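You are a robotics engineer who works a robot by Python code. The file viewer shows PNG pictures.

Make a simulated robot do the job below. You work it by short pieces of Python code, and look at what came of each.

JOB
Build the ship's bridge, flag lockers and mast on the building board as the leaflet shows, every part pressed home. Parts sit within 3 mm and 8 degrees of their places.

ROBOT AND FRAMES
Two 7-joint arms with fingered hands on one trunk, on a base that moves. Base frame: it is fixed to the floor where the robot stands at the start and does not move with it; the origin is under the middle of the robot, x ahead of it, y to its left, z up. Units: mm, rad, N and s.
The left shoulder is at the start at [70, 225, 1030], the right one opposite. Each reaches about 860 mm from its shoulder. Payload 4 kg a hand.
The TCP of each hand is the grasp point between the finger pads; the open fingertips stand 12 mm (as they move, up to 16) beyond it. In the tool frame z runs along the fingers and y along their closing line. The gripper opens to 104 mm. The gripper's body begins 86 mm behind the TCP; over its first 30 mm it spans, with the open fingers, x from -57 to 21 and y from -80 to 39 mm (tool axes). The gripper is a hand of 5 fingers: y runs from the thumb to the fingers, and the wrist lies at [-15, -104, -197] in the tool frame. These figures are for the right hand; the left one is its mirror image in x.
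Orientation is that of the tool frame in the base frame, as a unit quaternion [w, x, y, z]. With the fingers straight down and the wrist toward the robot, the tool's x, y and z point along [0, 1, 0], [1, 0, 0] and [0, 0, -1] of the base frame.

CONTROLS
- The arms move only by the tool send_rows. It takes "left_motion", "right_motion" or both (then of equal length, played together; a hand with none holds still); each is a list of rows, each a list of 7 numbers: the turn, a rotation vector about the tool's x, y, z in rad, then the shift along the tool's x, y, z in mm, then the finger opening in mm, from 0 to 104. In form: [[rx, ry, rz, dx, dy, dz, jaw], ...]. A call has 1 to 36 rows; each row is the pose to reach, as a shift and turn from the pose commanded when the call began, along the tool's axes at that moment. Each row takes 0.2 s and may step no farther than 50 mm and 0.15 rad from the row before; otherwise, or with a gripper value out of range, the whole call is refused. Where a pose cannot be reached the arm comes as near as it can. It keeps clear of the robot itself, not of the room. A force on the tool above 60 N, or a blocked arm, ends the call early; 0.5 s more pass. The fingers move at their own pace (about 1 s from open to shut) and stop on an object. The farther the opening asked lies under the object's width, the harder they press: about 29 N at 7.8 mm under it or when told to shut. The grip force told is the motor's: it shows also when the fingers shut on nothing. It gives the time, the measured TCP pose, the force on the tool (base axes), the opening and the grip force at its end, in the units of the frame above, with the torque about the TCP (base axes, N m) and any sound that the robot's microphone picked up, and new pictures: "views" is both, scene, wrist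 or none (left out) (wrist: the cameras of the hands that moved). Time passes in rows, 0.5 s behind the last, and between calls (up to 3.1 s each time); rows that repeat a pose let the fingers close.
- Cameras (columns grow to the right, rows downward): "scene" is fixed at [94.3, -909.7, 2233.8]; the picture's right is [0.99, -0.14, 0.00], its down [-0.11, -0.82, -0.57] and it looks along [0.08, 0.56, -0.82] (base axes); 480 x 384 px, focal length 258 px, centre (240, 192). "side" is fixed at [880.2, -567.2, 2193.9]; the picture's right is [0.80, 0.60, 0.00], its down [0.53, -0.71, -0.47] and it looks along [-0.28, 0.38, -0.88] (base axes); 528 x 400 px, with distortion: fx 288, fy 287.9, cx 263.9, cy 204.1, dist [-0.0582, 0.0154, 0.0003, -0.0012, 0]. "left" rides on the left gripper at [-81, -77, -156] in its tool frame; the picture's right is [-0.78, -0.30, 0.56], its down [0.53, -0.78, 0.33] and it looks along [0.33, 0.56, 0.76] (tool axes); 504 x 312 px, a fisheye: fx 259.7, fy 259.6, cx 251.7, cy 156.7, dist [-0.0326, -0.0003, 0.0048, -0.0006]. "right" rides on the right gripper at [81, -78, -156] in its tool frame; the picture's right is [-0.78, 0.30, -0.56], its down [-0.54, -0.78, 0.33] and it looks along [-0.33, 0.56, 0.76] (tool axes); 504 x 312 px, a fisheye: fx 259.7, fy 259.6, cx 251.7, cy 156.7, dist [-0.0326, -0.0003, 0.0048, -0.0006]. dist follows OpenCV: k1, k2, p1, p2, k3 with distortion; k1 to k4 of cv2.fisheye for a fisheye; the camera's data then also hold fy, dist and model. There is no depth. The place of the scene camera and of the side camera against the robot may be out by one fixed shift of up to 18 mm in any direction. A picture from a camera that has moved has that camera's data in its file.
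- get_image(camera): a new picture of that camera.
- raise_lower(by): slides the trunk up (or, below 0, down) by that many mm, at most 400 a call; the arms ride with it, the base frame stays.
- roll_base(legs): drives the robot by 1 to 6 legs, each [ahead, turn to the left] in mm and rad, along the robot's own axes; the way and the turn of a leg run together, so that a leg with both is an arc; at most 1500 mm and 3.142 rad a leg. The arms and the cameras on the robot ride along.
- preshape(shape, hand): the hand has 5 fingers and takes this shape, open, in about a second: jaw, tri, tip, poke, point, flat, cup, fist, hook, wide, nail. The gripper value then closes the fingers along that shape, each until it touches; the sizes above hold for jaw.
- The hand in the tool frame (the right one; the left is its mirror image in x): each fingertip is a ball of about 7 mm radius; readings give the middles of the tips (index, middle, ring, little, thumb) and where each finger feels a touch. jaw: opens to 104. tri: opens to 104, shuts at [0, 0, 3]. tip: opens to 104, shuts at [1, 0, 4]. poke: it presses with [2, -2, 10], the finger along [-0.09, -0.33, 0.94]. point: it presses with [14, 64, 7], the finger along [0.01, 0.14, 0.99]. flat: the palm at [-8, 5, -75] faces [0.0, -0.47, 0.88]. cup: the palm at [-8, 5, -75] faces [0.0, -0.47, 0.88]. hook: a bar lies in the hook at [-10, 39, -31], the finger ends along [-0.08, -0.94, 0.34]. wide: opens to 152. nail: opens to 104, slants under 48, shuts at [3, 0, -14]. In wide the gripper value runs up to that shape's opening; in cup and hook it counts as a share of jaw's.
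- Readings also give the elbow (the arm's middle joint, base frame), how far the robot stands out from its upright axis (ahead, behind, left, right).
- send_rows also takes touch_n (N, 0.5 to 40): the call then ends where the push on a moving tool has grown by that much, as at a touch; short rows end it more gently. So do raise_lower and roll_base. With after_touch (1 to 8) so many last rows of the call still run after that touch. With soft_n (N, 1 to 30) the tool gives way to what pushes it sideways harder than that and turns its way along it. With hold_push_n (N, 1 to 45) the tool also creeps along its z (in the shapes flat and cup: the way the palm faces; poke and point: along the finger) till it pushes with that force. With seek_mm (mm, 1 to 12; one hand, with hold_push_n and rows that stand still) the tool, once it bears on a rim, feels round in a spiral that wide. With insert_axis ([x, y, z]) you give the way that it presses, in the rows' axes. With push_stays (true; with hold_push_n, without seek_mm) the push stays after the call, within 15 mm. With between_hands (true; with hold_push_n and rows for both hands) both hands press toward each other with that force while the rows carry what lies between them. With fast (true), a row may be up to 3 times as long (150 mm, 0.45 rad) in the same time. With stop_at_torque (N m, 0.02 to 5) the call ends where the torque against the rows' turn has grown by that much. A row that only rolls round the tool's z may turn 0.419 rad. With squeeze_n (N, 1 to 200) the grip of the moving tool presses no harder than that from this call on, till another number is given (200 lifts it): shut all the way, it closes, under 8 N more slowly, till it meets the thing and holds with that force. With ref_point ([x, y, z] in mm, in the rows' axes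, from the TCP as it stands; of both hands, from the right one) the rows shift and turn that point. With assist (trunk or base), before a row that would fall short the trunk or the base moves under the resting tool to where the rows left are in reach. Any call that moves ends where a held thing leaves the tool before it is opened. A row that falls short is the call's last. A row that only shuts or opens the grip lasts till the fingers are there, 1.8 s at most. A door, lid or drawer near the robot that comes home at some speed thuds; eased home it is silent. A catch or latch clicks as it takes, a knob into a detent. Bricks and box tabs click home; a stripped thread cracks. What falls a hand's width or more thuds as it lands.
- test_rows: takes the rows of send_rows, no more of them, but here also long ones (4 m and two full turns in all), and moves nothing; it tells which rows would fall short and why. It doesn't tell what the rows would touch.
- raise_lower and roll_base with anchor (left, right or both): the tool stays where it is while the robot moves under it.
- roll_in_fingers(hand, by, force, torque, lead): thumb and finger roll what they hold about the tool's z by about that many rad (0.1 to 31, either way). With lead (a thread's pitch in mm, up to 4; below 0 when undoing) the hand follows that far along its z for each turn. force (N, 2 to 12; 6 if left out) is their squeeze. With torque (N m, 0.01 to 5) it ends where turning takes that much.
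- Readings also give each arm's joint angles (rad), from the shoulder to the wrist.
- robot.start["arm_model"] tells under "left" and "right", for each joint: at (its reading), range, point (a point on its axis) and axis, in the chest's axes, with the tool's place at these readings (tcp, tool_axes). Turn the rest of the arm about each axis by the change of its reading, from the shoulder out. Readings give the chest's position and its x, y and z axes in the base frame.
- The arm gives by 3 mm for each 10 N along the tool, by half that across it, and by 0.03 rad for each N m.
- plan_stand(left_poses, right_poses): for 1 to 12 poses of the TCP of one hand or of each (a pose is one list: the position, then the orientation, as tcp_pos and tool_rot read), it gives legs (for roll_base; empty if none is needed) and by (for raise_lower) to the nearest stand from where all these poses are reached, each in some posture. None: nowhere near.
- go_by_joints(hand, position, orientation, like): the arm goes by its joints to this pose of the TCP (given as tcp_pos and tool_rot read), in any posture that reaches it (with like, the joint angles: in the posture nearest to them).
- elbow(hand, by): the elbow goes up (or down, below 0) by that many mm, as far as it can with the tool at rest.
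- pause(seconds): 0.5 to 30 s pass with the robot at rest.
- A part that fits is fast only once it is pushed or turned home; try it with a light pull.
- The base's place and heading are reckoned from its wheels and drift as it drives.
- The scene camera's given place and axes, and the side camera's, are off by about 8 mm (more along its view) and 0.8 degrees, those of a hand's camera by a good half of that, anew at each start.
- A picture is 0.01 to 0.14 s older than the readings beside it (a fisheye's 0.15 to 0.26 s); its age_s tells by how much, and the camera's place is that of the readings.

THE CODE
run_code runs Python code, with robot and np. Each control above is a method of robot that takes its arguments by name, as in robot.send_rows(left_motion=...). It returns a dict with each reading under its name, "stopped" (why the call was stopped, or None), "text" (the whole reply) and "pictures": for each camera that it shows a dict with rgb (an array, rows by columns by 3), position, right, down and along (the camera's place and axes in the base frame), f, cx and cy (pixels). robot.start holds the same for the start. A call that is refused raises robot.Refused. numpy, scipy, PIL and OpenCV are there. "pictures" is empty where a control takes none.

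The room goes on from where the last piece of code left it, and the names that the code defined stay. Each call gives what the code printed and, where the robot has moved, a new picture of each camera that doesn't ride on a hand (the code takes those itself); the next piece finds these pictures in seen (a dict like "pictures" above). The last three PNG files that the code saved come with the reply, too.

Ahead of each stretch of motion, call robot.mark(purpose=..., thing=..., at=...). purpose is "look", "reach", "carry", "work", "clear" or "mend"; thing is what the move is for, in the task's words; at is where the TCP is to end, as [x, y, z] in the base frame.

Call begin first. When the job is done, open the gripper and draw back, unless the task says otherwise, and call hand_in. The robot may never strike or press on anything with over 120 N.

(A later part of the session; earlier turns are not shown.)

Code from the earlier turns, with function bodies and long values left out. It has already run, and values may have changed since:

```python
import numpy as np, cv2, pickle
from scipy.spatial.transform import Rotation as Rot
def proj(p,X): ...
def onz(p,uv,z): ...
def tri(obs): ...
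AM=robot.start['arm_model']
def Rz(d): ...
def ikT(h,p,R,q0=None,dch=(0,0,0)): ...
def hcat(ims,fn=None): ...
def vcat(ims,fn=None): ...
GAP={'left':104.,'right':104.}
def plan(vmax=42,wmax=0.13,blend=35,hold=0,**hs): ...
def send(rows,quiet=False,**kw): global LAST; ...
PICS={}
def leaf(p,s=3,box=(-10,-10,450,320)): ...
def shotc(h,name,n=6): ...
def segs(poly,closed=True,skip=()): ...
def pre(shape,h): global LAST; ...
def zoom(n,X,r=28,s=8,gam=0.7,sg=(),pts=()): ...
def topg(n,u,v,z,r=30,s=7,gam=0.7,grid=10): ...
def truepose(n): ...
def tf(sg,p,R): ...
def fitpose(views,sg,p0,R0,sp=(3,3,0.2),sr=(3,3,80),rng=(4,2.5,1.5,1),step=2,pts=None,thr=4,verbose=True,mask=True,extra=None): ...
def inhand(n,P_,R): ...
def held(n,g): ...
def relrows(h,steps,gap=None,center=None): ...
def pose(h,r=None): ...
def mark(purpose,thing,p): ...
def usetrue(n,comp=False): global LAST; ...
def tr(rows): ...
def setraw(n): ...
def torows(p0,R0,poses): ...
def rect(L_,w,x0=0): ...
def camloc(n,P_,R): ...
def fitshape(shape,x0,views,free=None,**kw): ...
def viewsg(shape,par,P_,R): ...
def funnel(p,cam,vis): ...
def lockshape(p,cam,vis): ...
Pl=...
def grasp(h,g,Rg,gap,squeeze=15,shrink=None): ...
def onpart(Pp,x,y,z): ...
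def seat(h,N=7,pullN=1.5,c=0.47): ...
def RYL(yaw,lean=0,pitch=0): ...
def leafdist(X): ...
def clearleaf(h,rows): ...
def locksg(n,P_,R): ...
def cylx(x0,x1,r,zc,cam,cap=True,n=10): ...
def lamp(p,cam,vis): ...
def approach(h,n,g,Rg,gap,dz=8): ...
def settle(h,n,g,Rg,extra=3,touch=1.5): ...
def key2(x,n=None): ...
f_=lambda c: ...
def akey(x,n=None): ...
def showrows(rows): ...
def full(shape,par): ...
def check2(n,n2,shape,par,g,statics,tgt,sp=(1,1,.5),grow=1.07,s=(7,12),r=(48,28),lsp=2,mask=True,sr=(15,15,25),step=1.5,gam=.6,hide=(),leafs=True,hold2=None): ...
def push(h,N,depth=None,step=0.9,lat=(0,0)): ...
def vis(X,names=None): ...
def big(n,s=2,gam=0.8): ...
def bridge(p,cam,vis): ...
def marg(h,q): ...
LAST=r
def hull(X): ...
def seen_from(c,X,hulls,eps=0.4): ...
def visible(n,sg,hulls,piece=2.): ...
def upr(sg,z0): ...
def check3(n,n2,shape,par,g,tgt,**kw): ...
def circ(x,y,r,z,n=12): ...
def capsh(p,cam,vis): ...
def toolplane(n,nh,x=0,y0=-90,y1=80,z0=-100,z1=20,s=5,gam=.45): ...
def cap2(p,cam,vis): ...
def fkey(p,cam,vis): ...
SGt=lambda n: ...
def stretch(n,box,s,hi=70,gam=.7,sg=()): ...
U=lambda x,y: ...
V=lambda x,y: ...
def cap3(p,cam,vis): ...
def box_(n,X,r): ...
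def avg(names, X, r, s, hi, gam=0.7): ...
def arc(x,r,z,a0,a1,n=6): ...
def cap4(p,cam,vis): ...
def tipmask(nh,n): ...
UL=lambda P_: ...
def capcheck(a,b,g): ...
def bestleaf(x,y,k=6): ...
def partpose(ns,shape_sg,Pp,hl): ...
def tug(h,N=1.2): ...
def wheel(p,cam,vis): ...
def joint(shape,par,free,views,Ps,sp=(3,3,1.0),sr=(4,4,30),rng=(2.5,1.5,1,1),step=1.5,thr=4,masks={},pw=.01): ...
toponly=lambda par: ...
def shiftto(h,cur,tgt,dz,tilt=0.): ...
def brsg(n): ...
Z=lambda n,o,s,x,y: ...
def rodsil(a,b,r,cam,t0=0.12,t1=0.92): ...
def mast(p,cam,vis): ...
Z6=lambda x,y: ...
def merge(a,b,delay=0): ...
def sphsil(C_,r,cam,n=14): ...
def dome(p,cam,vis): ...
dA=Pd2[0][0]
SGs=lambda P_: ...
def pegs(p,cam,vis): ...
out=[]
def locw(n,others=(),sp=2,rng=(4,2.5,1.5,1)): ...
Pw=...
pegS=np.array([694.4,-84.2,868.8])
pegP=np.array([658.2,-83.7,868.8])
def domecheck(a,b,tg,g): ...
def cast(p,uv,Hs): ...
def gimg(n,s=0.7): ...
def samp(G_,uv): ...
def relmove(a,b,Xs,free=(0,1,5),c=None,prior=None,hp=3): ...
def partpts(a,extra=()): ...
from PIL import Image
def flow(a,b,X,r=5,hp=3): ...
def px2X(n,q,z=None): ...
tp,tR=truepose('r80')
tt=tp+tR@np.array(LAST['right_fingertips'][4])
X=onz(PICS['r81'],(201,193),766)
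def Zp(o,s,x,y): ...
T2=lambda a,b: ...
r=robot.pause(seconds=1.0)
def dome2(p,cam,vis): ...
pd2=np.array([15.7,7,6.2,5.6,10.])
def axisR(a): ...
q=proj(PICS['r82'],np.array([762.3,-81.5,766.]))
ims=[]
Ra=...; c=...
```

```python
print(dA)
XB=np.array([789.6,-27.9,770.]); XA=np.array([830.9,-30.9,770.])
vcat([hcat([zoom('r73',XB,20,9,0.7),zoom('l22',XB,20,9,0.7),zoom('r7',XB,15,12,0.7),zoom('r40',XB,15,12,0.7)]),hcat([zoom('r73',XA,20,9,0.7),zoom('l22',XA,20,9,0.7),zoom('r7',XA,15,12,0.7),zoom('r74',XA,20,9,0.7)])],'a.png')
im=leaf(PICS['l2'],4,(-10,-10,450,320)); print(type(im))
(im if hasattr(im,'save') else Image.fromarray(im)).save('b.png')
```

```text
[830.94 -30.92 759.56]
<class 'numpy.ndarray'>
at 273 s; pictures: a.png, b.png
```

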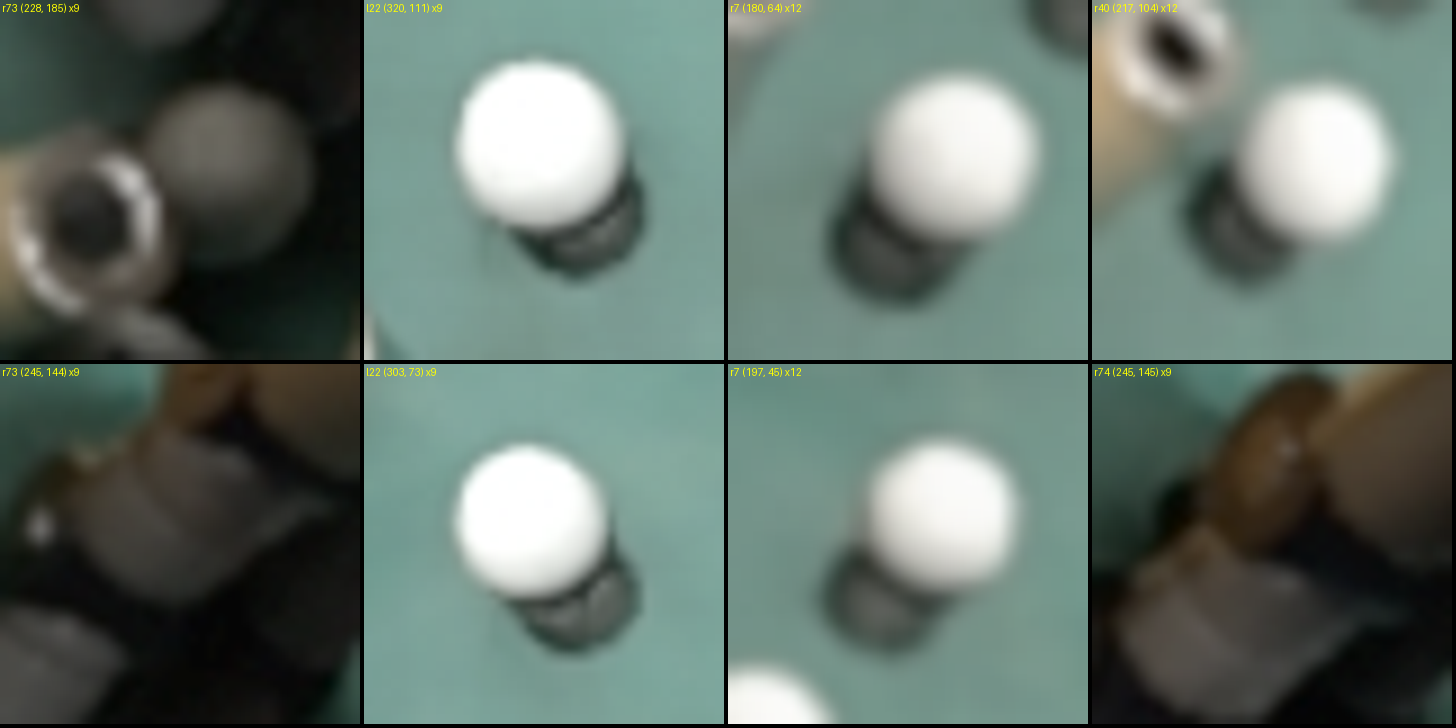

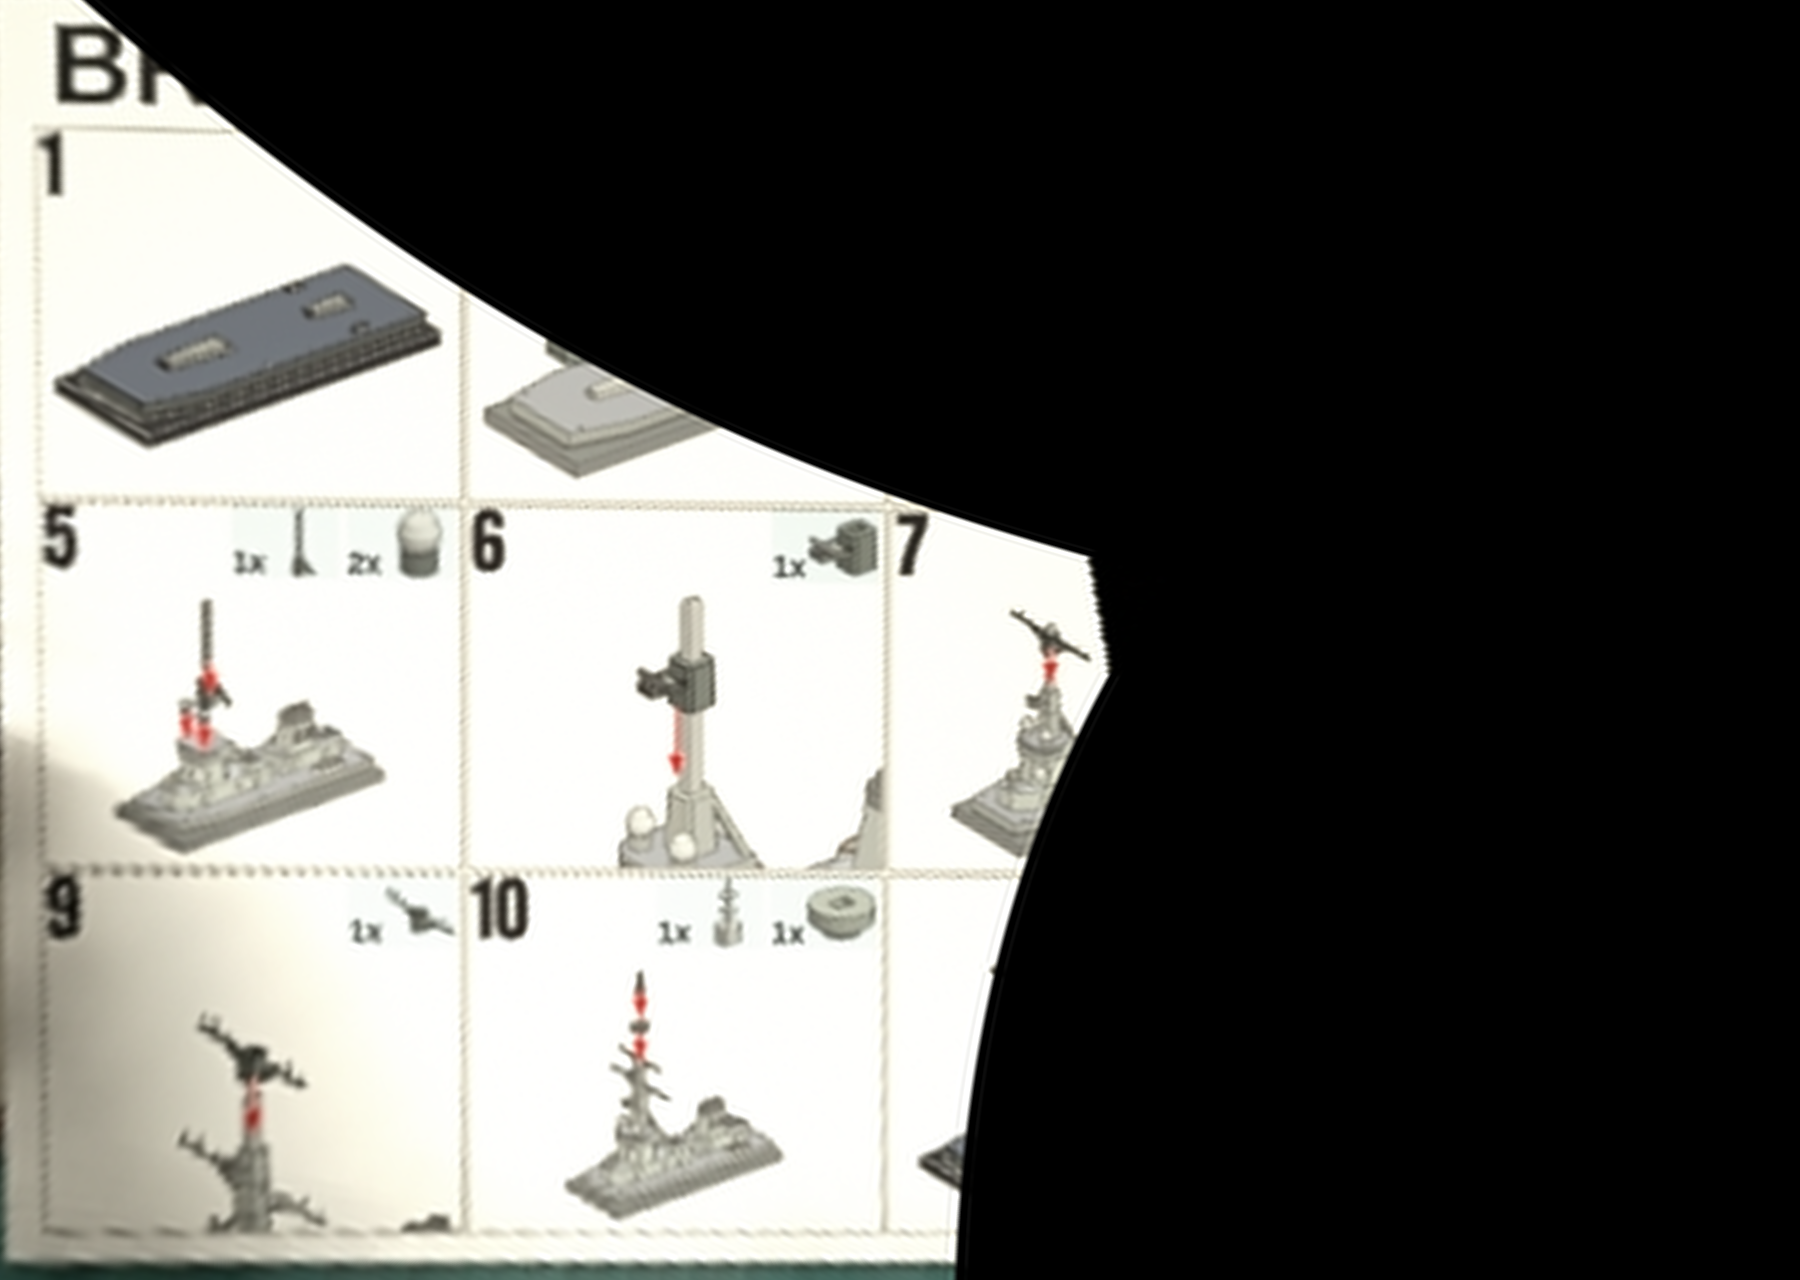

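```python
def Rpick(h,al):
    y=np.array([0,1.,0])*(1 if h=='right' else -1); z=np.array([-np.sin(np.radians(al)),0,-np.cos(np.radians(al))]); return np.c_[np.cross(y,z),y,z]
Qup=Rot.from_rotvec([0,-np.pi/2,0]).as_matrix(); print(Qup@[1,0,0])
from scipy.spatial.transform import Slerp
def chain(h,poses,dch=(0,0,0),n=6,q=None):
    q=np.array(LAST[h+'_joint angles']) if q is None else q; out=[]
    for (pa,Ra),(pb,Rb) in zip(poses[:-1],poses[1:]):
        sl=Slerp([0,1],Rot.from_matrix([Ra,Rb])); worst=0; wm=(0,9)
        for t in np.linspace(0,1,n+1)[1:]:
            q,e,er,el=ikT(h,pa+(pb-pa)*t,sl(t).as_matrix(),q,dch); worst=max(worst,e+300*er); m=marg(h,q); wm=min(wm,m,key=lambda x:x[1])
        out.append((round(float(worst),1),wm,np.round(q,2),np.round(el)))
    return out
print(AM['right']['range'])
for h,bs in(('right',(0,20,40,60)),('left',(0,-20,-40,-60))):
  for al in(15,):
    for b in bs:
        Rp=Rz(-3)@Rpick(h,al); Rq=Rz(b)@Qup@Rpick(h,al)
        o=chain(h,[pose(h),(np.array([790,-81,880.]),Rp),(np.array([757,-81,772.]),Rp),(np.array([770,-81,930.]),Rp),(np.array([658,-84,910.]),Rq),(np.array([658,-84,880.]),Rq)])
        print(h,al,b,[x[:2] for x in o],o[1][2:],o[-1][2:])
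```

```text
[0. 0. 1.]
[[-1.15192, 2.96706], [-0.40143, 2.56563], [-2.56563, 2.56563], [0.03491, 2.51327], [-2.86234, 2.86234], [-2.00713, 2.00713], [-3.00197, 3.00197]]
right 15 0 [(0.0, (6, 0.49)), (0.0, (2, 0.59)), (0.0, (2, 0.61)), (0.0, (4, 0.3)), (0.0, (4, 0.44))] (array([ 0.75,  0.19, -1.26,  1.19,  1.41, -1.01, -0.73]), array([ 629., -425., 1032.])) (array([-0.06,  0.39, -1.29,  1.99, -1.14, -0.68, -0.16]), array([ 388., -488.,  955.]))
right 15 20 [(0.0, (6, 0.49)), (0.0, (2, 0.59)), (0.0, (2, 0.61)), (0.0, (4, 0.3)), (0.0, (4, 0.39))] (array([ 0.75,  0.19, -1.26,  1.19,  1.41, -1.01, -0.73]), array([ 629., -425., 1032.])) (array([-0.  ,  0.54, -1.18,  2.04, -0.65, -0.27, -0.54]), array([ 408., -535.,  975.]))
right 15 40 [(0.0, (6, 0.49)), (0.0, (2, 0.59)), (0.0, (2, 0.61)), (0.0, (4, 0.37)), (0.0, (4, 0.44))] (array([ 0.75,  0.19, -1.26,  1.19,  1.41, -1.01, -0.73]), array([ 629., -425., 1032.])) (array([ 0.42,  0.69, -1.47,  1.99, -0.15, -0.01, -0.76]), array([ 512., -576., 1024.]))
right 15 60 [(0.0, (6, 0.49)), (0.0, (2, 0.59)), (0.0, (2, 0.61)), (0.0, (7, 0.28)), (0.0, (7, 0.18))] (array([ 0.75,  0.19, -1.26,  1.19,  1.41, -1.01, -0.73]), array([ 629., -425., 1032.])) (array([ 0.01,  0.4 , -0.69,  1.85,  1.62, -1.01, -2.82]), array([ 418., -499.,  959.]))
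left 15 0 [(0.0, (4, 0.65)), (0.0, (6, 0.79)), (0.0, (6, 0.77)), (0.0, (4, 0.08)), (0.0, (4, 0.25))] (array([ 0.69,  0.52, -1.15,  1.35,  1.57, -1.15, -1.01]), array([ 602.,  215., 1044.])) (array([-0.08,  0.86, -1.25,  2.18, -1.37, -0.65,  0.28]), array([ 396.,  307., 1039.]))
left 15 -20 [(0.0, (4, 0.65)), (0.0, (6, 0.79)), (0.0, (6, 0.77)), (0.0, (4, 0.16)), (0.0, (4, 0.28))] (array([ 0.69,  0.52, -1.15,  1.35,  1.57, -1.15, -1.01]), array([ 602.,  215., 1044.])) (array([-0.32,  0.89, -0.78,  2.15,  0.12,  0.1 , -1.21]), array([ 354.,  317., 1056.]))
left 15 -40 [(0.0, (4, 0.65)), (0.0, (6, 0.79)), (0.0, (6, 0.77)), (0.0, (7, 0.15)), (0.0, (7, 0.05))] (array([ 0.69,  0.52, -1.15,  1.35,  1.57, -1.15, -1.01]), array([ 602.,  215., 1044.])) (array([-0.48,  0.39, -0.1 ,  2.04,  1.66, -1.09, -2.95]), array([284., 192., 986.]))
left 15 -60 [(0.0, (4, 0.65)), (0.0, (6, 0.79)), (0.0, (6, 0.77)), (0.0, (7, 0.1)), (0.0, (7, 0.02))] (array([ 0.69,  0.52, -1.15,  1.35,  1.57, -1.15, -1.01]), array([ 602.,  215., 1044.])) (array([-0.23,  0.48, -0.19,  1.87,  1.77, -1.39, -2.98]), array([359., 218., 976.]))
at 273 s; pictures: none, as the robot has not moved
```

```python
mark('mend','white dome',np.array([756.6,-81,772.]))
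r=pre('tip','right')
print(LAST['right_shape'],LAST['right_fingertips'],LAST['right_finger_gap'],GAP)
shotc('right','r83',4); shotc('left','l74',4)
hcat([big('r83',2),zoom('l74',pose('right')[0]+[0,0,30],60,5,0.5)],'a.png')
```

```text
None 97.5 [[0.6, 57.4, 2.8], [-9.8, -4.5, -44.9], [-25.2, -7.6, -54.7], [-36.7, -7.8, -62.2], [-0.6, -57.9, 0.8]]
tip [[0.6, 57.4, 2.8], [-9.8, -4.5, -44.9], [-25.2, -7.6, -54.7], [-36.7, -7.8, -62.2], [-0.6, -57.9, 0.8]] 97.5 {'left': 30.0, 'right': 104.0}
at 276 s; pictures: scene, side, a.png
```

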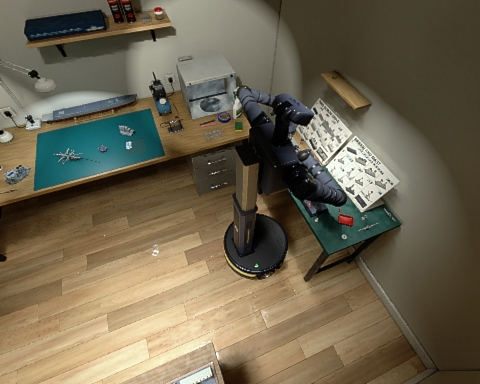

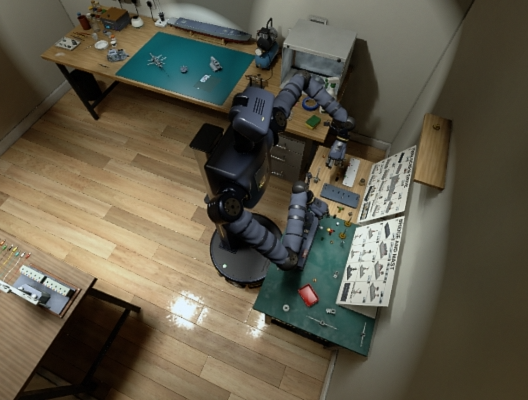

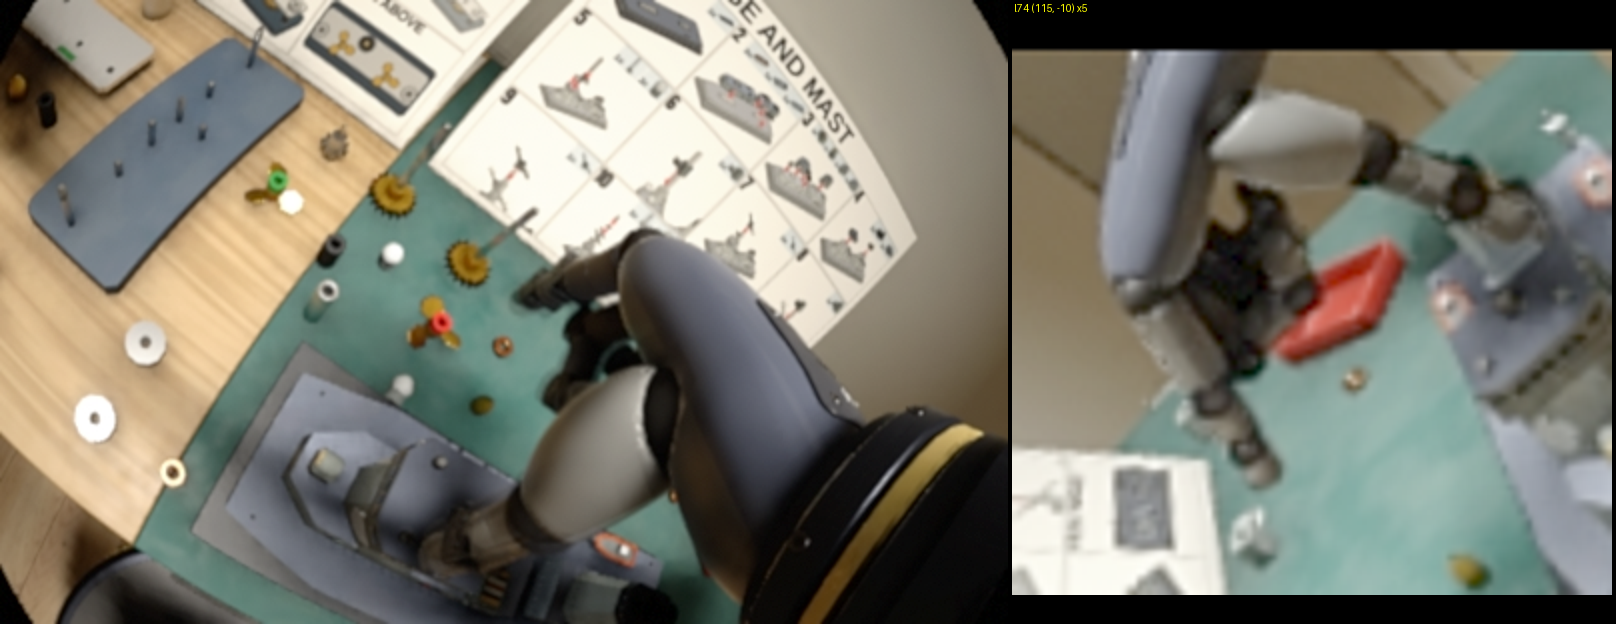

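```python
Rp=Rz(-3)@Rpick('right',15); Gp=np.array([756.6,-80.9,767.5]); tipo=np.array([0.3,0,3.5]); gp=Gp-Rp@tipo; print(gp,onz(PICS['r83'],(251,173),763))
p0,R0=pose('right'); Rm=Slerp([0,1],Rot.from_matrix([R0,Rp]))
rows=plan(right=[(np.array([752,-81,918.]),Rm(0.55).as_matrix(),50),(np.array([772,-81,872.]),Rp,26),(gp+[3,0,50],Rp,26),(gp+[0,0,24],Rp,26)],hold=2,blend=25,vmax=30)
showrows(rows); ok=tr(rows)
```

```text
[757.79 -80.96 770.8 ] [ 833.55 -134.83  763.  ]
   717    -82    910      7      1      1     99
   722    -82    912     14      1      2     91
   729    -82    913     21      2      3     82
   735    -82    914     29      2      5     74
   741    -81    916     36      3      6     65
   748    -81    917     44      3      7     56
   753    -81    915     51      3      9     49
   757    -81    906     59      3     10     44
   761    -81    897     67      2     12     39
   765    -81    888     74      1     13     34
   769    -81    879     81      1     14     30
   770    -81    864     87      0     15     26
   764    -81    833     87      0     15     26
   759    -81    809     87      0     15     26
   758    -81    795     87      0     15     26
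   758    -81    795     87      0     15     26
   758    -81    795     87      0     15     26
17 rows; every row is in reach
at 278 s; pictures: scene, side
```

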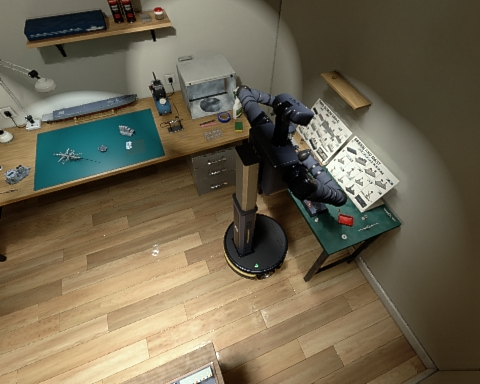

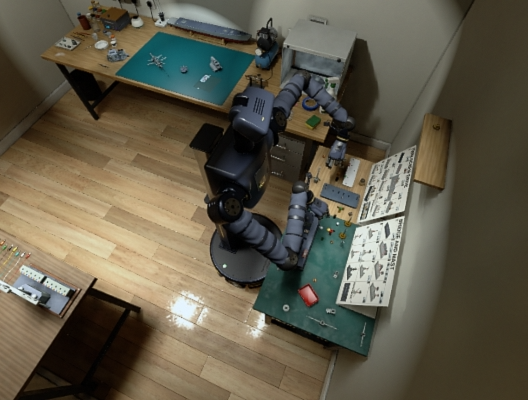

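```python
print(clearleaf('right',rows))
r=send(rows); shotc('right','r84',4); shotc('left','l75',4)
locw('r84'); locw('l75',['r84']); print(LAST['right_fingertips'])
Ra=axisR([1,-.05,0.05]); Pl=(np.array([761.8,-81.2,766.6])-Ra@[0,0,15.7],Ra); pd2=np.array([15.7,7,6.0,6.0,10.])
tp,tR=truepose('r84'); tt=[tp+tR@np.array(LAST['right_fingertips'][i]) for i in(0,4)]; print(tt)
X=Gp+[0,0,10]
hcat([zoom(m,X,r_,s_,0.6,sg=tf(viewsg(dome2,pd2,*Pl)(m),*Pl),pts=tt) for m,r_,s_ in(('r84',45,8),('l75',25,14))],'a.png'); big('r84',2).save('b.png')
```

```text
Traceback (most recent call last):
  File "code227", line 1, in <module>
    print(clearleaf('right',rows))
          ~~~~~~~~~^^^^^^^^^^^^^^
  File "code73", line 13, in clearleaf
    R=R0@Rot.from_rotvec(w[:3]).as_matrix(); P_=p0+R0@w[3:6]
         ~~~~~~~~~~~~~~~^^^^^^^
ValueError: could not convert string to float: 'rig'
at 278 s; pictures: none, as the robot has not moved
```

```python
cl_=clearleaf('right',rows['right_motion']); print(cl_)
```

```text
camera, hand to leaflet [288.7  118.25]
None
at 278 s; pictures: none, as the robot has not moved
```

```python
r=send(rows); shotc('right','r84',4); shotc('left','l75',4)
locw('r84'); locw('l75',['r84']); print(LAST['right_fingertips'])
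Ra=axisR([1,-.05,0.05]); Pl=(np.array([761.8,-81.2,766.6])-Ra@[0,0,15.7],Ra); pd2=np.array([15.7,7,6.0,6.0,10.])
tp,tR=truepose('r84'); tt=[tp+tR@np.array(LAST['right_fingertips'][i]) for i in(0,4)]; print(tt)
X=Gp+[0,0,10]
hcat([zoom(m,X,r_,s_,0.6,sg=tf(viewsg(dome2,pd2,*Pl)(m),*Pl),pts=tt) for m,r_,s_ in(('r84',45,8),('l75',25,14))],'a.png'); big('r84',2).save('b.png')
```

```text
t 283.1 stopped  
  right T [756.18 -82.57 795.5 ] ypr [87.32  0.07 15.16] F [0.3  0.33 0.1 ] Fm [0.23 0.02 0.19] gap 24.6 grip 0.1 q [0.949, 0.237, -1.545, 1.262, 1.646, -0.855, -0.663] 
   touch None
loc r84 leaf 0 screws 4 edges 263 0.18 shift [-0.26  0.39  3.77] [-2.15  3.51  0.05] tcp true [756.17 -80.53 795.46] read [756.18 -82.57 795.5 ] [757.06 -80.53 792.  ]
loc l75 leaf 4 screws 4 edges 118 0.11 shift [-0.72  0.08  0.43] [ 2.99 -0.33 -1.  ] tcp true [691.55 217.4  938.16] read [692.3  217.79 937.  ] [692.3  216.9  937.96]
[[0.1, 19.7, 3.8], [-9.1, -3.8, -46.5], [-25.2, -7.6, -54.7], [-36.7, -7.8, -62.2], [0.2, -21.7, 2.1]]
[array([755.99, -60.82, 791.74]), array([ 754.39, -102.18,  793.58])]
at 283 s; pictures: scene, side, a.png, b.png
```

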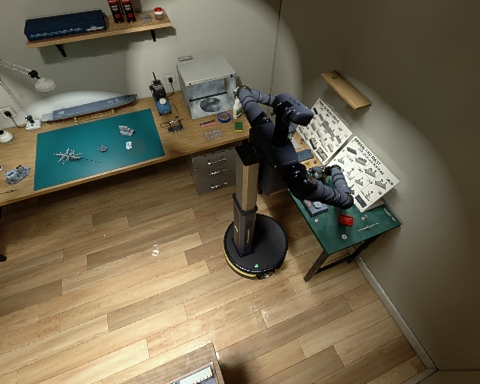

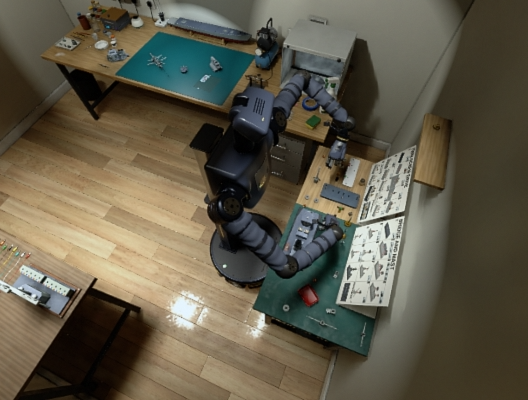

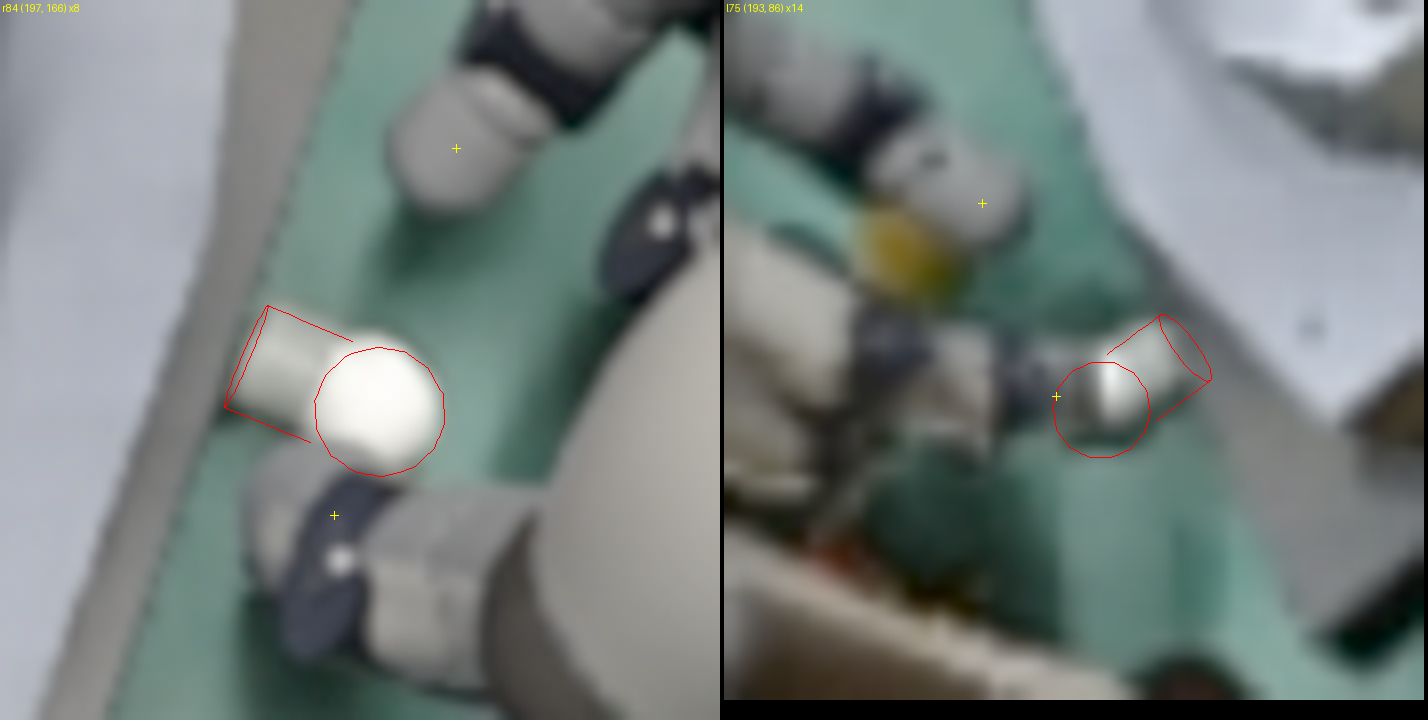

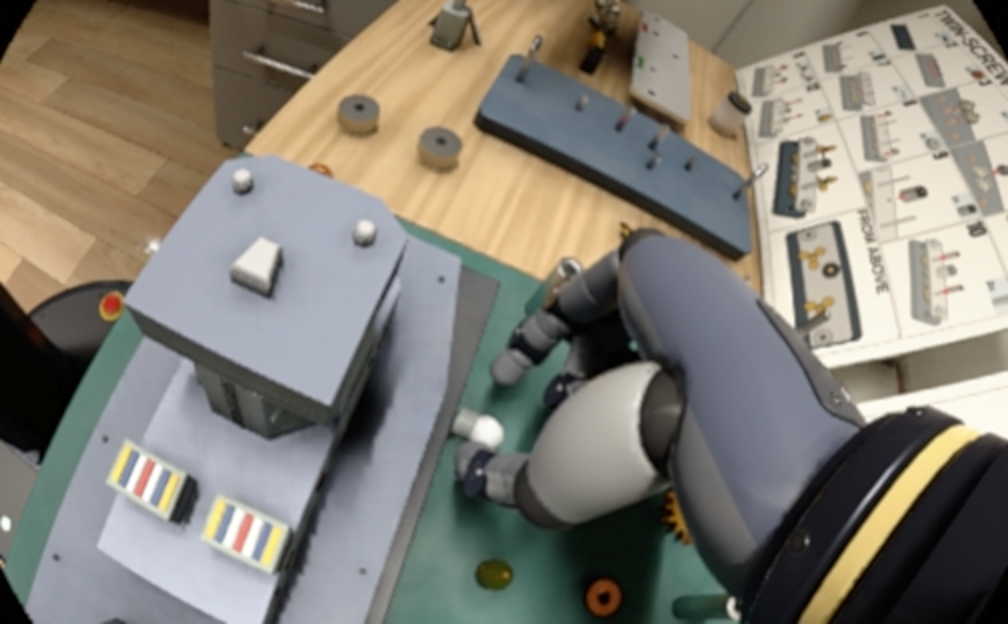

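```python
def dome3(p,cam,vis):
    zc,rs,r0,h1=p
    c=vis if vis is not None else (np.array([100,100,200.]) if cam is None else cam)
    e=np.cross([0,0,1.],c); e/=np.linalg.norm(e); S2=np.array(sphsil(np.array([0,0,zc]),rs,c)); sg=[s for s in S2 if s[:,2].mean()>zc-3]
    for s in(-1,1): sg.append((s*r0*e+[0,0,.5],s*r0*e+[0,0,h1]))
    a=np.arctan2(c[1],c[0]); sg+=arc(0,r0,0,a-1.3,a+1.3,5)
    return sg,c
pd3=np.array([15.7,7,6.0,9.5])
Pl=(Pl[0]+[0,1.5,0],Pl[1])
Pl=fitpose(['r84'],viewsg(dome3,pd3,*Pl),*Pl,sp=(2,2,0.4),sr=(50,15,120),rng=(2.5,1.5,1),step=.8,mask=False,thr=3); print('axis',Pl[1][:,2],'ball',onpart(Pl,0,0,15.7))
X=onpart(Pl,0,0,10)
vcat([hcat([zoom('r84',X,18,14,1.0,sg=tf(viewsg(dome3,pd3,*Pl)('r84'),*Pl)),zoom('r84',X,18,14,1.3)]),hcat([zoom('r84',q_+[0,0,3],14,12,1.0,pts=[q_,q_+[0,0,5.2]]) for q_ in(pegP,pegS,onpart(Pw,-6.1,0,16.3))])],'a.png')
```

```text
pose [745.19 -78.83 765.61] ypr [-97.26   3.63 -88.02] d [ -0.95   0.08  -0.2   14.78  14.19 -78.38] sd [ 0.15  0.26  0.39 49.64 14.02 18.86] [(62, 0.37)]
axis [ 0.99 -0.13  0.03] ball [760.75 -80.85 766.15]
at 283 s; pictures: a.png
```

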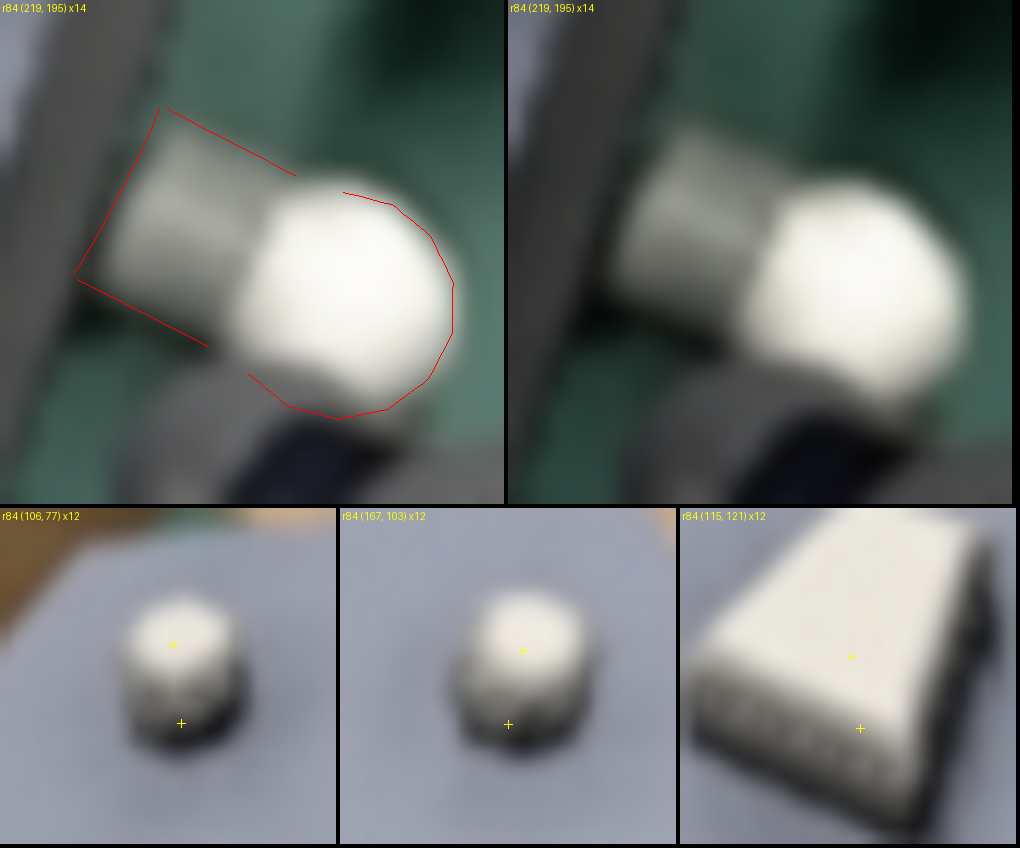

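```python
pd3=np.array([13.8,7,5.6,7.5])
c=onpart(Pl,0,0,15.7)+[0,.5,.4]; Ra=axisR([1,-.09,0.07]); Pl=(c-Ra@[0,0,13.8],Ra)
out=joint(dome3,pd3,[0,1,2],[['r84']],[Pl],sp=(2,2,.2),sr=(50,10,100),rng=(1.5,1,1),step=.7,thr=3,masks={'r84':False})
print(out)
```

```text
Traceback (most recent call last):
  File "code231", line 3, in <module>
    out=joint(dome3,pd3,[0,1,2],[['r84']],[Pl],sp=(2,2,.2),sr=(50,10,100),rng=(1.5,1,1),step=.7,thr=3,masks={'r84':False})
  File "code169", line 16, in joint
    with occ(n,*masks.get(n,())): Ms[n]=measure(PICS[n],mod(par,i,D[i],n),R_,step,thr)
         ~~~^^^^^^^^^^^^^^^^^^^^
TypeError: Value after * must be an iterable, not bool
at 283 s; pictures: none, as the robot has not moved
```

```python
Zq=lambda x,y,z:onz(PICS['r84'],Zp((219,195),14,x,y),z)
cb=Zq(346,296,766.5); b1=Zq(177,120,765.5); b2=Zq(100,280,765.5); j1=Zq(281,192,765.5); j2=Zq(215,335,765.5)
print(cb,b1,b2,(b1+b2)/2,(j1+j2)/2,np.linalg.norm(b1-b2))
a=cb-(b1+b2)/2; print(a,np.linalg.norm(a),np.degrees(np.arctan2(a[1],a[0])))
Ra=axisR(a); Pl=(cb-Ra@[0,0,14.0],Ra); pd3=np.array([14.0,7,5.7,7.5])
hcat([topg('r84',754,-80,766,16,20,grid=5),zoom('r84',X,18,17,1.0,sg=tf(viewsg(dome3,pd3,*Pl)('r84'),*Pl))],'a.png')
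```

```text
[760.23 -79.88 766.5 ] [746.91 -72.54 765.5 ] [745.47 -84.32 765.5 ] [746.19 -78.43 765.5 ] [753.93 -79.76 765.5 ] 11.86978767532006
[14.04 -1.45  1.  ] 14.151236920829751 -5.887135468155839
at 283 s; pictures: a.png
```

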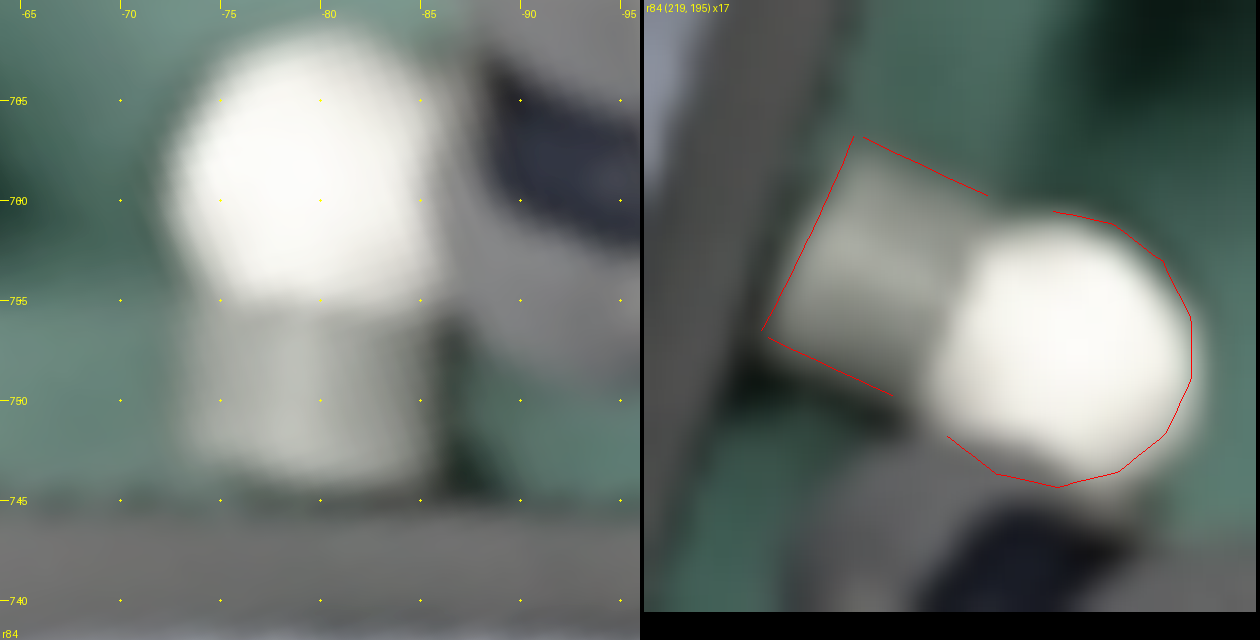

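```python
Gp=np.array([759.7,-79.8,767.2]); tipo=np.array([0.2,0,3.3]); gp=Gp-Rp@tipo
mark('mend','white dome',gp)
p0,R0=usetrue('r84')
r=send({'right_motion':torows(p0,R0,[(gp+[0,0,z],Rp,24) for z in(19,11,6,3.5,3,3)])}); GAP['right']=24
shotc('right','r85',4); locw('r85'); print(LAST['right_fingertips'])
tp,tR=truepose('r85'); tt=[tp+tR@np.array(LAST['right_fingertips'][i]) for i in(0,4)]; print(tt,gp-tp)
Ra=axisR([1,-.04,0.07]); Pl=(np.array([760.5,-79.8,766.5])-Ra@[0,0,14.4],Ra); pd3=np.array([14.4,7,5.8,7.5])
hcat([zoom('r85',Gp,35,9,0.8,sg=tf(viewsg(dome3,pd3,*Pl)('r85'),*Pl),pts=tt),zoom('r85',Gp,35,9,0.8)],'a.png')
```

```text
true r84 [756.17 -80.53 795.46] [87.3   0.25 15.42]
t 284.6 stopped  
  right T [764.19 -80.18 773.7 ] ypr [86.7  -0.13 14.54] F [-0.8   0.11  4.1 ] Fm  gap 23.0 grip 0.0 q [0.923, 0.202, -1.552, 1.166, 1.672, -0.826, -0.742] 
   touch [None, None, None, None, [-5.2, -22.4, 11.5]]
loc r85 leaf 0 screws 4 edges 300 0.18 shift [ 0.06 -0.65  0.1 ] [-5.86  3.52  0.63] tcp true [763.3  -79.22 771.55] read [764.19 -80.18 773.7 ] [763.91 -77.54 772.05]
[[0.1, 18.6, 4.0], [-9.1, -3.8, -46.5], [-25.2, -7.6, -54.7], [-36.7, -7.8, -62.2], [0.6, -20.1, 3.0]]
[array([763.24, -60.58, 767.72]), array([760.83, -99.21, 768.79])] [-2.55 -0.64 -1.22]
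at 285 s; pictures: scene, side, a.png
```

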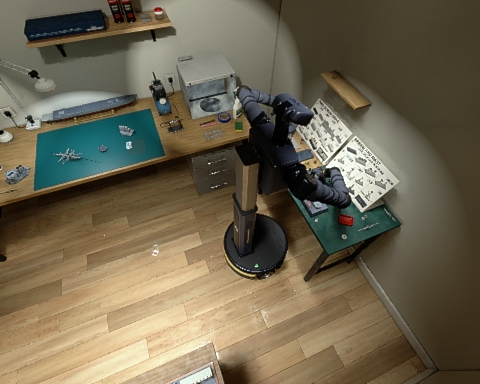

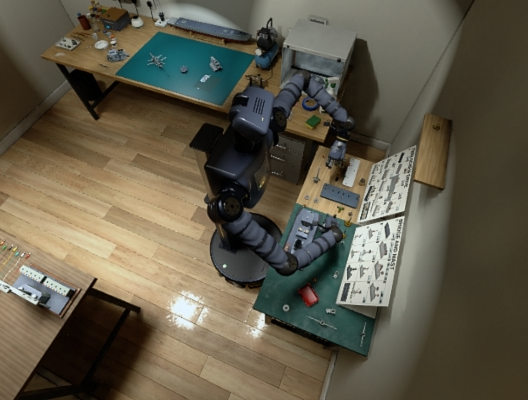

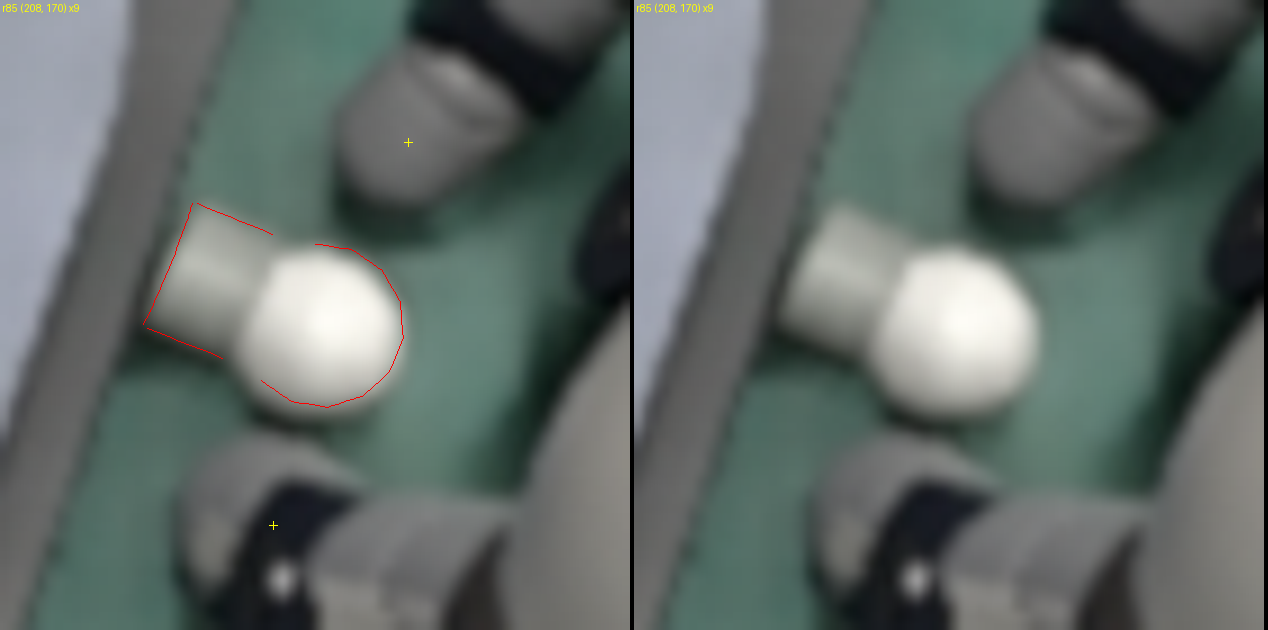

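```python
d=[-2.3,-0.5,1.1]
r=send(relrows('right',[([-1,-.2,1.1],None,24),(d,None,24),(d,None,24),(d,None,0),(d,None,0),(d,None,0)]),squeeze_n=7); GAP['right']=0
shotc('right','r86',4); locw('r86'); print(LAST['right_fingertips'])
tp,tR=truepose('r86'); tt=[tp+tR@np.array(LAST['right_fingertips'][i]) for i in(0,4)]; print(tt)
pd3=np.array([14.4,7.3,5.8,7.5])
Pl2=fitpose(['r86'],viewsg(dome3,pd3,*Pl),*Pl,sp=(2,2,0.4),sr=(50,15,120),rng=(2,1.5,1),step=.8,mask=False,thr=4); print('axis',Pl2[1][:,2],'ball',onpart(Pl2,0,0,14.4))
hcat([zoom('r86',Gp,35,9,0.8,sg=tf(viewsg(dome3,pd3,*Pl2)('r86'),*Pl2),pts=tt),zoom('r86',Gp,35,9,0.8)],'a.png')
```

```text
t 286.7 stopped  
  right T [760.93 -82.62 772.9 ] ypr [86.7  -0.12 14.42] F [ 0.36 -1.34  2.  ] Fm [ 0.1  -0.81  3.07] gap 9.6 grip 7.1 q [0.922, 0.213, -1.555, 1.187, 1.663, -0.82, -0.73] 
   touch [[0.2, 4.5, 4.4], None, None, None, [-2.9, -10.6, 6.1]]
loc r86 leaf 0 screws 3 edges 301 0.19 shift [-0.76  0.41  0.42] [-3.48  5.01  0.04] tcp true [760.34 -81.42 771.52] read [760.93 -82.62 772.9 ] [762.  -81.2 771.6]
[[0.3, 9.6, 3.5], [-9.2, -2.6, -51.5], [-25.1, -7.4, -61.4], [-35.7, -8.1, -65.6], [-0.7, -14.1, 3.0]]
[array([759.71, -71.77, 768.21]), array([759.46, -95.49, 768.45])]
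pose [745.44 -80.54 765.42] ypr [-89.99   2.28 -85.96] d [-0.7  -1.32 -0.08 -0.16 -0.71 37.4 ] sd [ 0.14  0.42  0.39 49.87 13.89 26.33] [(34, 0.1)]
axis [ 1.   -0.    0.07] ball [759.81 -80.58 766.43]
at 287 s; pictures: scene, side, a.png
```

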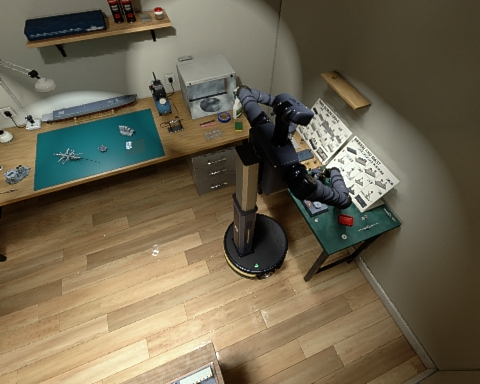

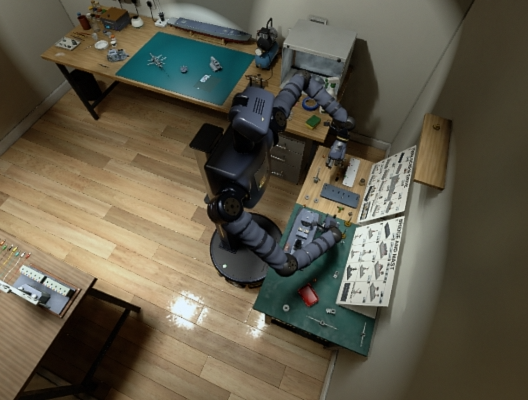

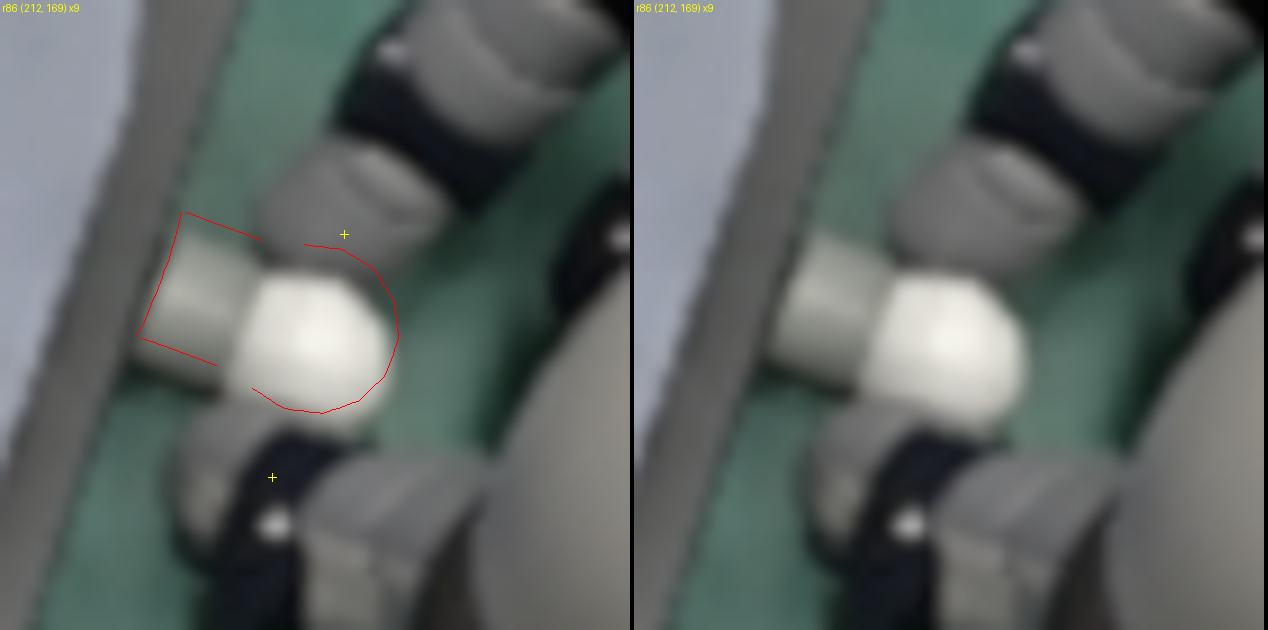

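```python
Pl=(Pl2[0]+[0,-1.8,0],Pl2[1])
Pl2=fitpose(['r86'],viewsg(dome3,pd3,*Pl),*Pl,sp=(2,2,0.4),sr=(50,15,120),rng=(1.5,1,1),step=.8,mask=False,thr=3); print('axis',Pl2[1][:,2],'ball',onpart(Pl2,0,0,14.4))
gE=inhand('r86',*Pl2); print('ball in hand',gE[0]+gE[1][:,2]*14.4,'axis',gE[1][:,2])
mark('mend','white dome',pegP+[0,0,15])
r=send(relrows('right',[([x,0,z],None) for x,z in((0.3,3),(1,9),(2.5,18),(4,28),(5,35),(5,35),(5,35))]))
shotc('right','r87',4); shotc('left','l76',4); locw('r87'); print(LAST['right_fingertips'])
H_=held('r87',gE)
Pl3=fitpose(['r87'],viewsg(dome3,pd3,*H_),*H_,sp=(2,2,0.4),sr=(50,100,120),rng=(1.5,1,1),step=.8,mask=False,thr=3)
g2=inhand('r87',*Pl3); print('ball in hand',g2[0]+g2[1][:,2]*14.4,'axis',g2[1][:,2])
vcat([hcat([zoom(m,onpart(P_,0,0,10),25,10,0.8,sg=tf(viewsg(dome3,pd3,*P_)(m),*P_) if o else ()) for m,P_ in(('r86',Pl2),('r87',Pl3))]) for o in(1,0)],'a.png')
```

```text
pose [745.4  -82.29 765.26] ypr [-89.98   2.18 -86.  ] d [-0.04  0.05 -0.16 -1.68  0.87  0.12] sd [ 0.12  0.22  0.39 49.92 12.76 16.92] [(63, 0.25)]
axis [ 1.   -0.    0.07] ball [759.77 -82.33 766.26]
ball in hand [-0.83 -0.94  5.22] axis [-0.95  0.05 -0.32]
t 288.3 stopped  
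  right T [765.76 -80.09 808.6 ] ypr [86.8  -0.26 14.52] F [-1.1  -0.63  0.7 ] Fm [ 0.1   0.19 -0.09] gap 7.9 grip 6.9 q [0.976, 0.239, -1.539, 1.272, 1.649, -0.857, -0.646] 
   touch [[1.3, 5.9, 4.8], None, None, None, [-1.6, -9.2, 4.6]]
loc r87 leaf 0 screws 4 edges 262 0.15 shift [-0.03 -1.24  0.25] [-4.61  1.36 -0.52] tcp true [766.25 -78.5  807.39] read [765.76 -80.09 808.6 ] [766.49 -76.4  807.55]
[[0.3, 9.6, 3.5], [-8.8, -2.0, -57.6], [-25.3, -4.2, -65.3], [-37.1, -6.0, -69.2], [-1.1, -14.1, 3.0]]
pose [751.6  -78.95 800.97] ypr [-94.92   1.56 -85.94] d [  0.28   0.42  -0.12 -11.13   1.58 -85.87] sd [ 0.13  0.21  0.39 49.7  21.94 17.71] [(70, 0.16)]
ball in hand [-1.12 -1.73  5.29] axis [-0.95 -0.03 -0.32]
at 288 s; pictures: scene, side, a.png
```

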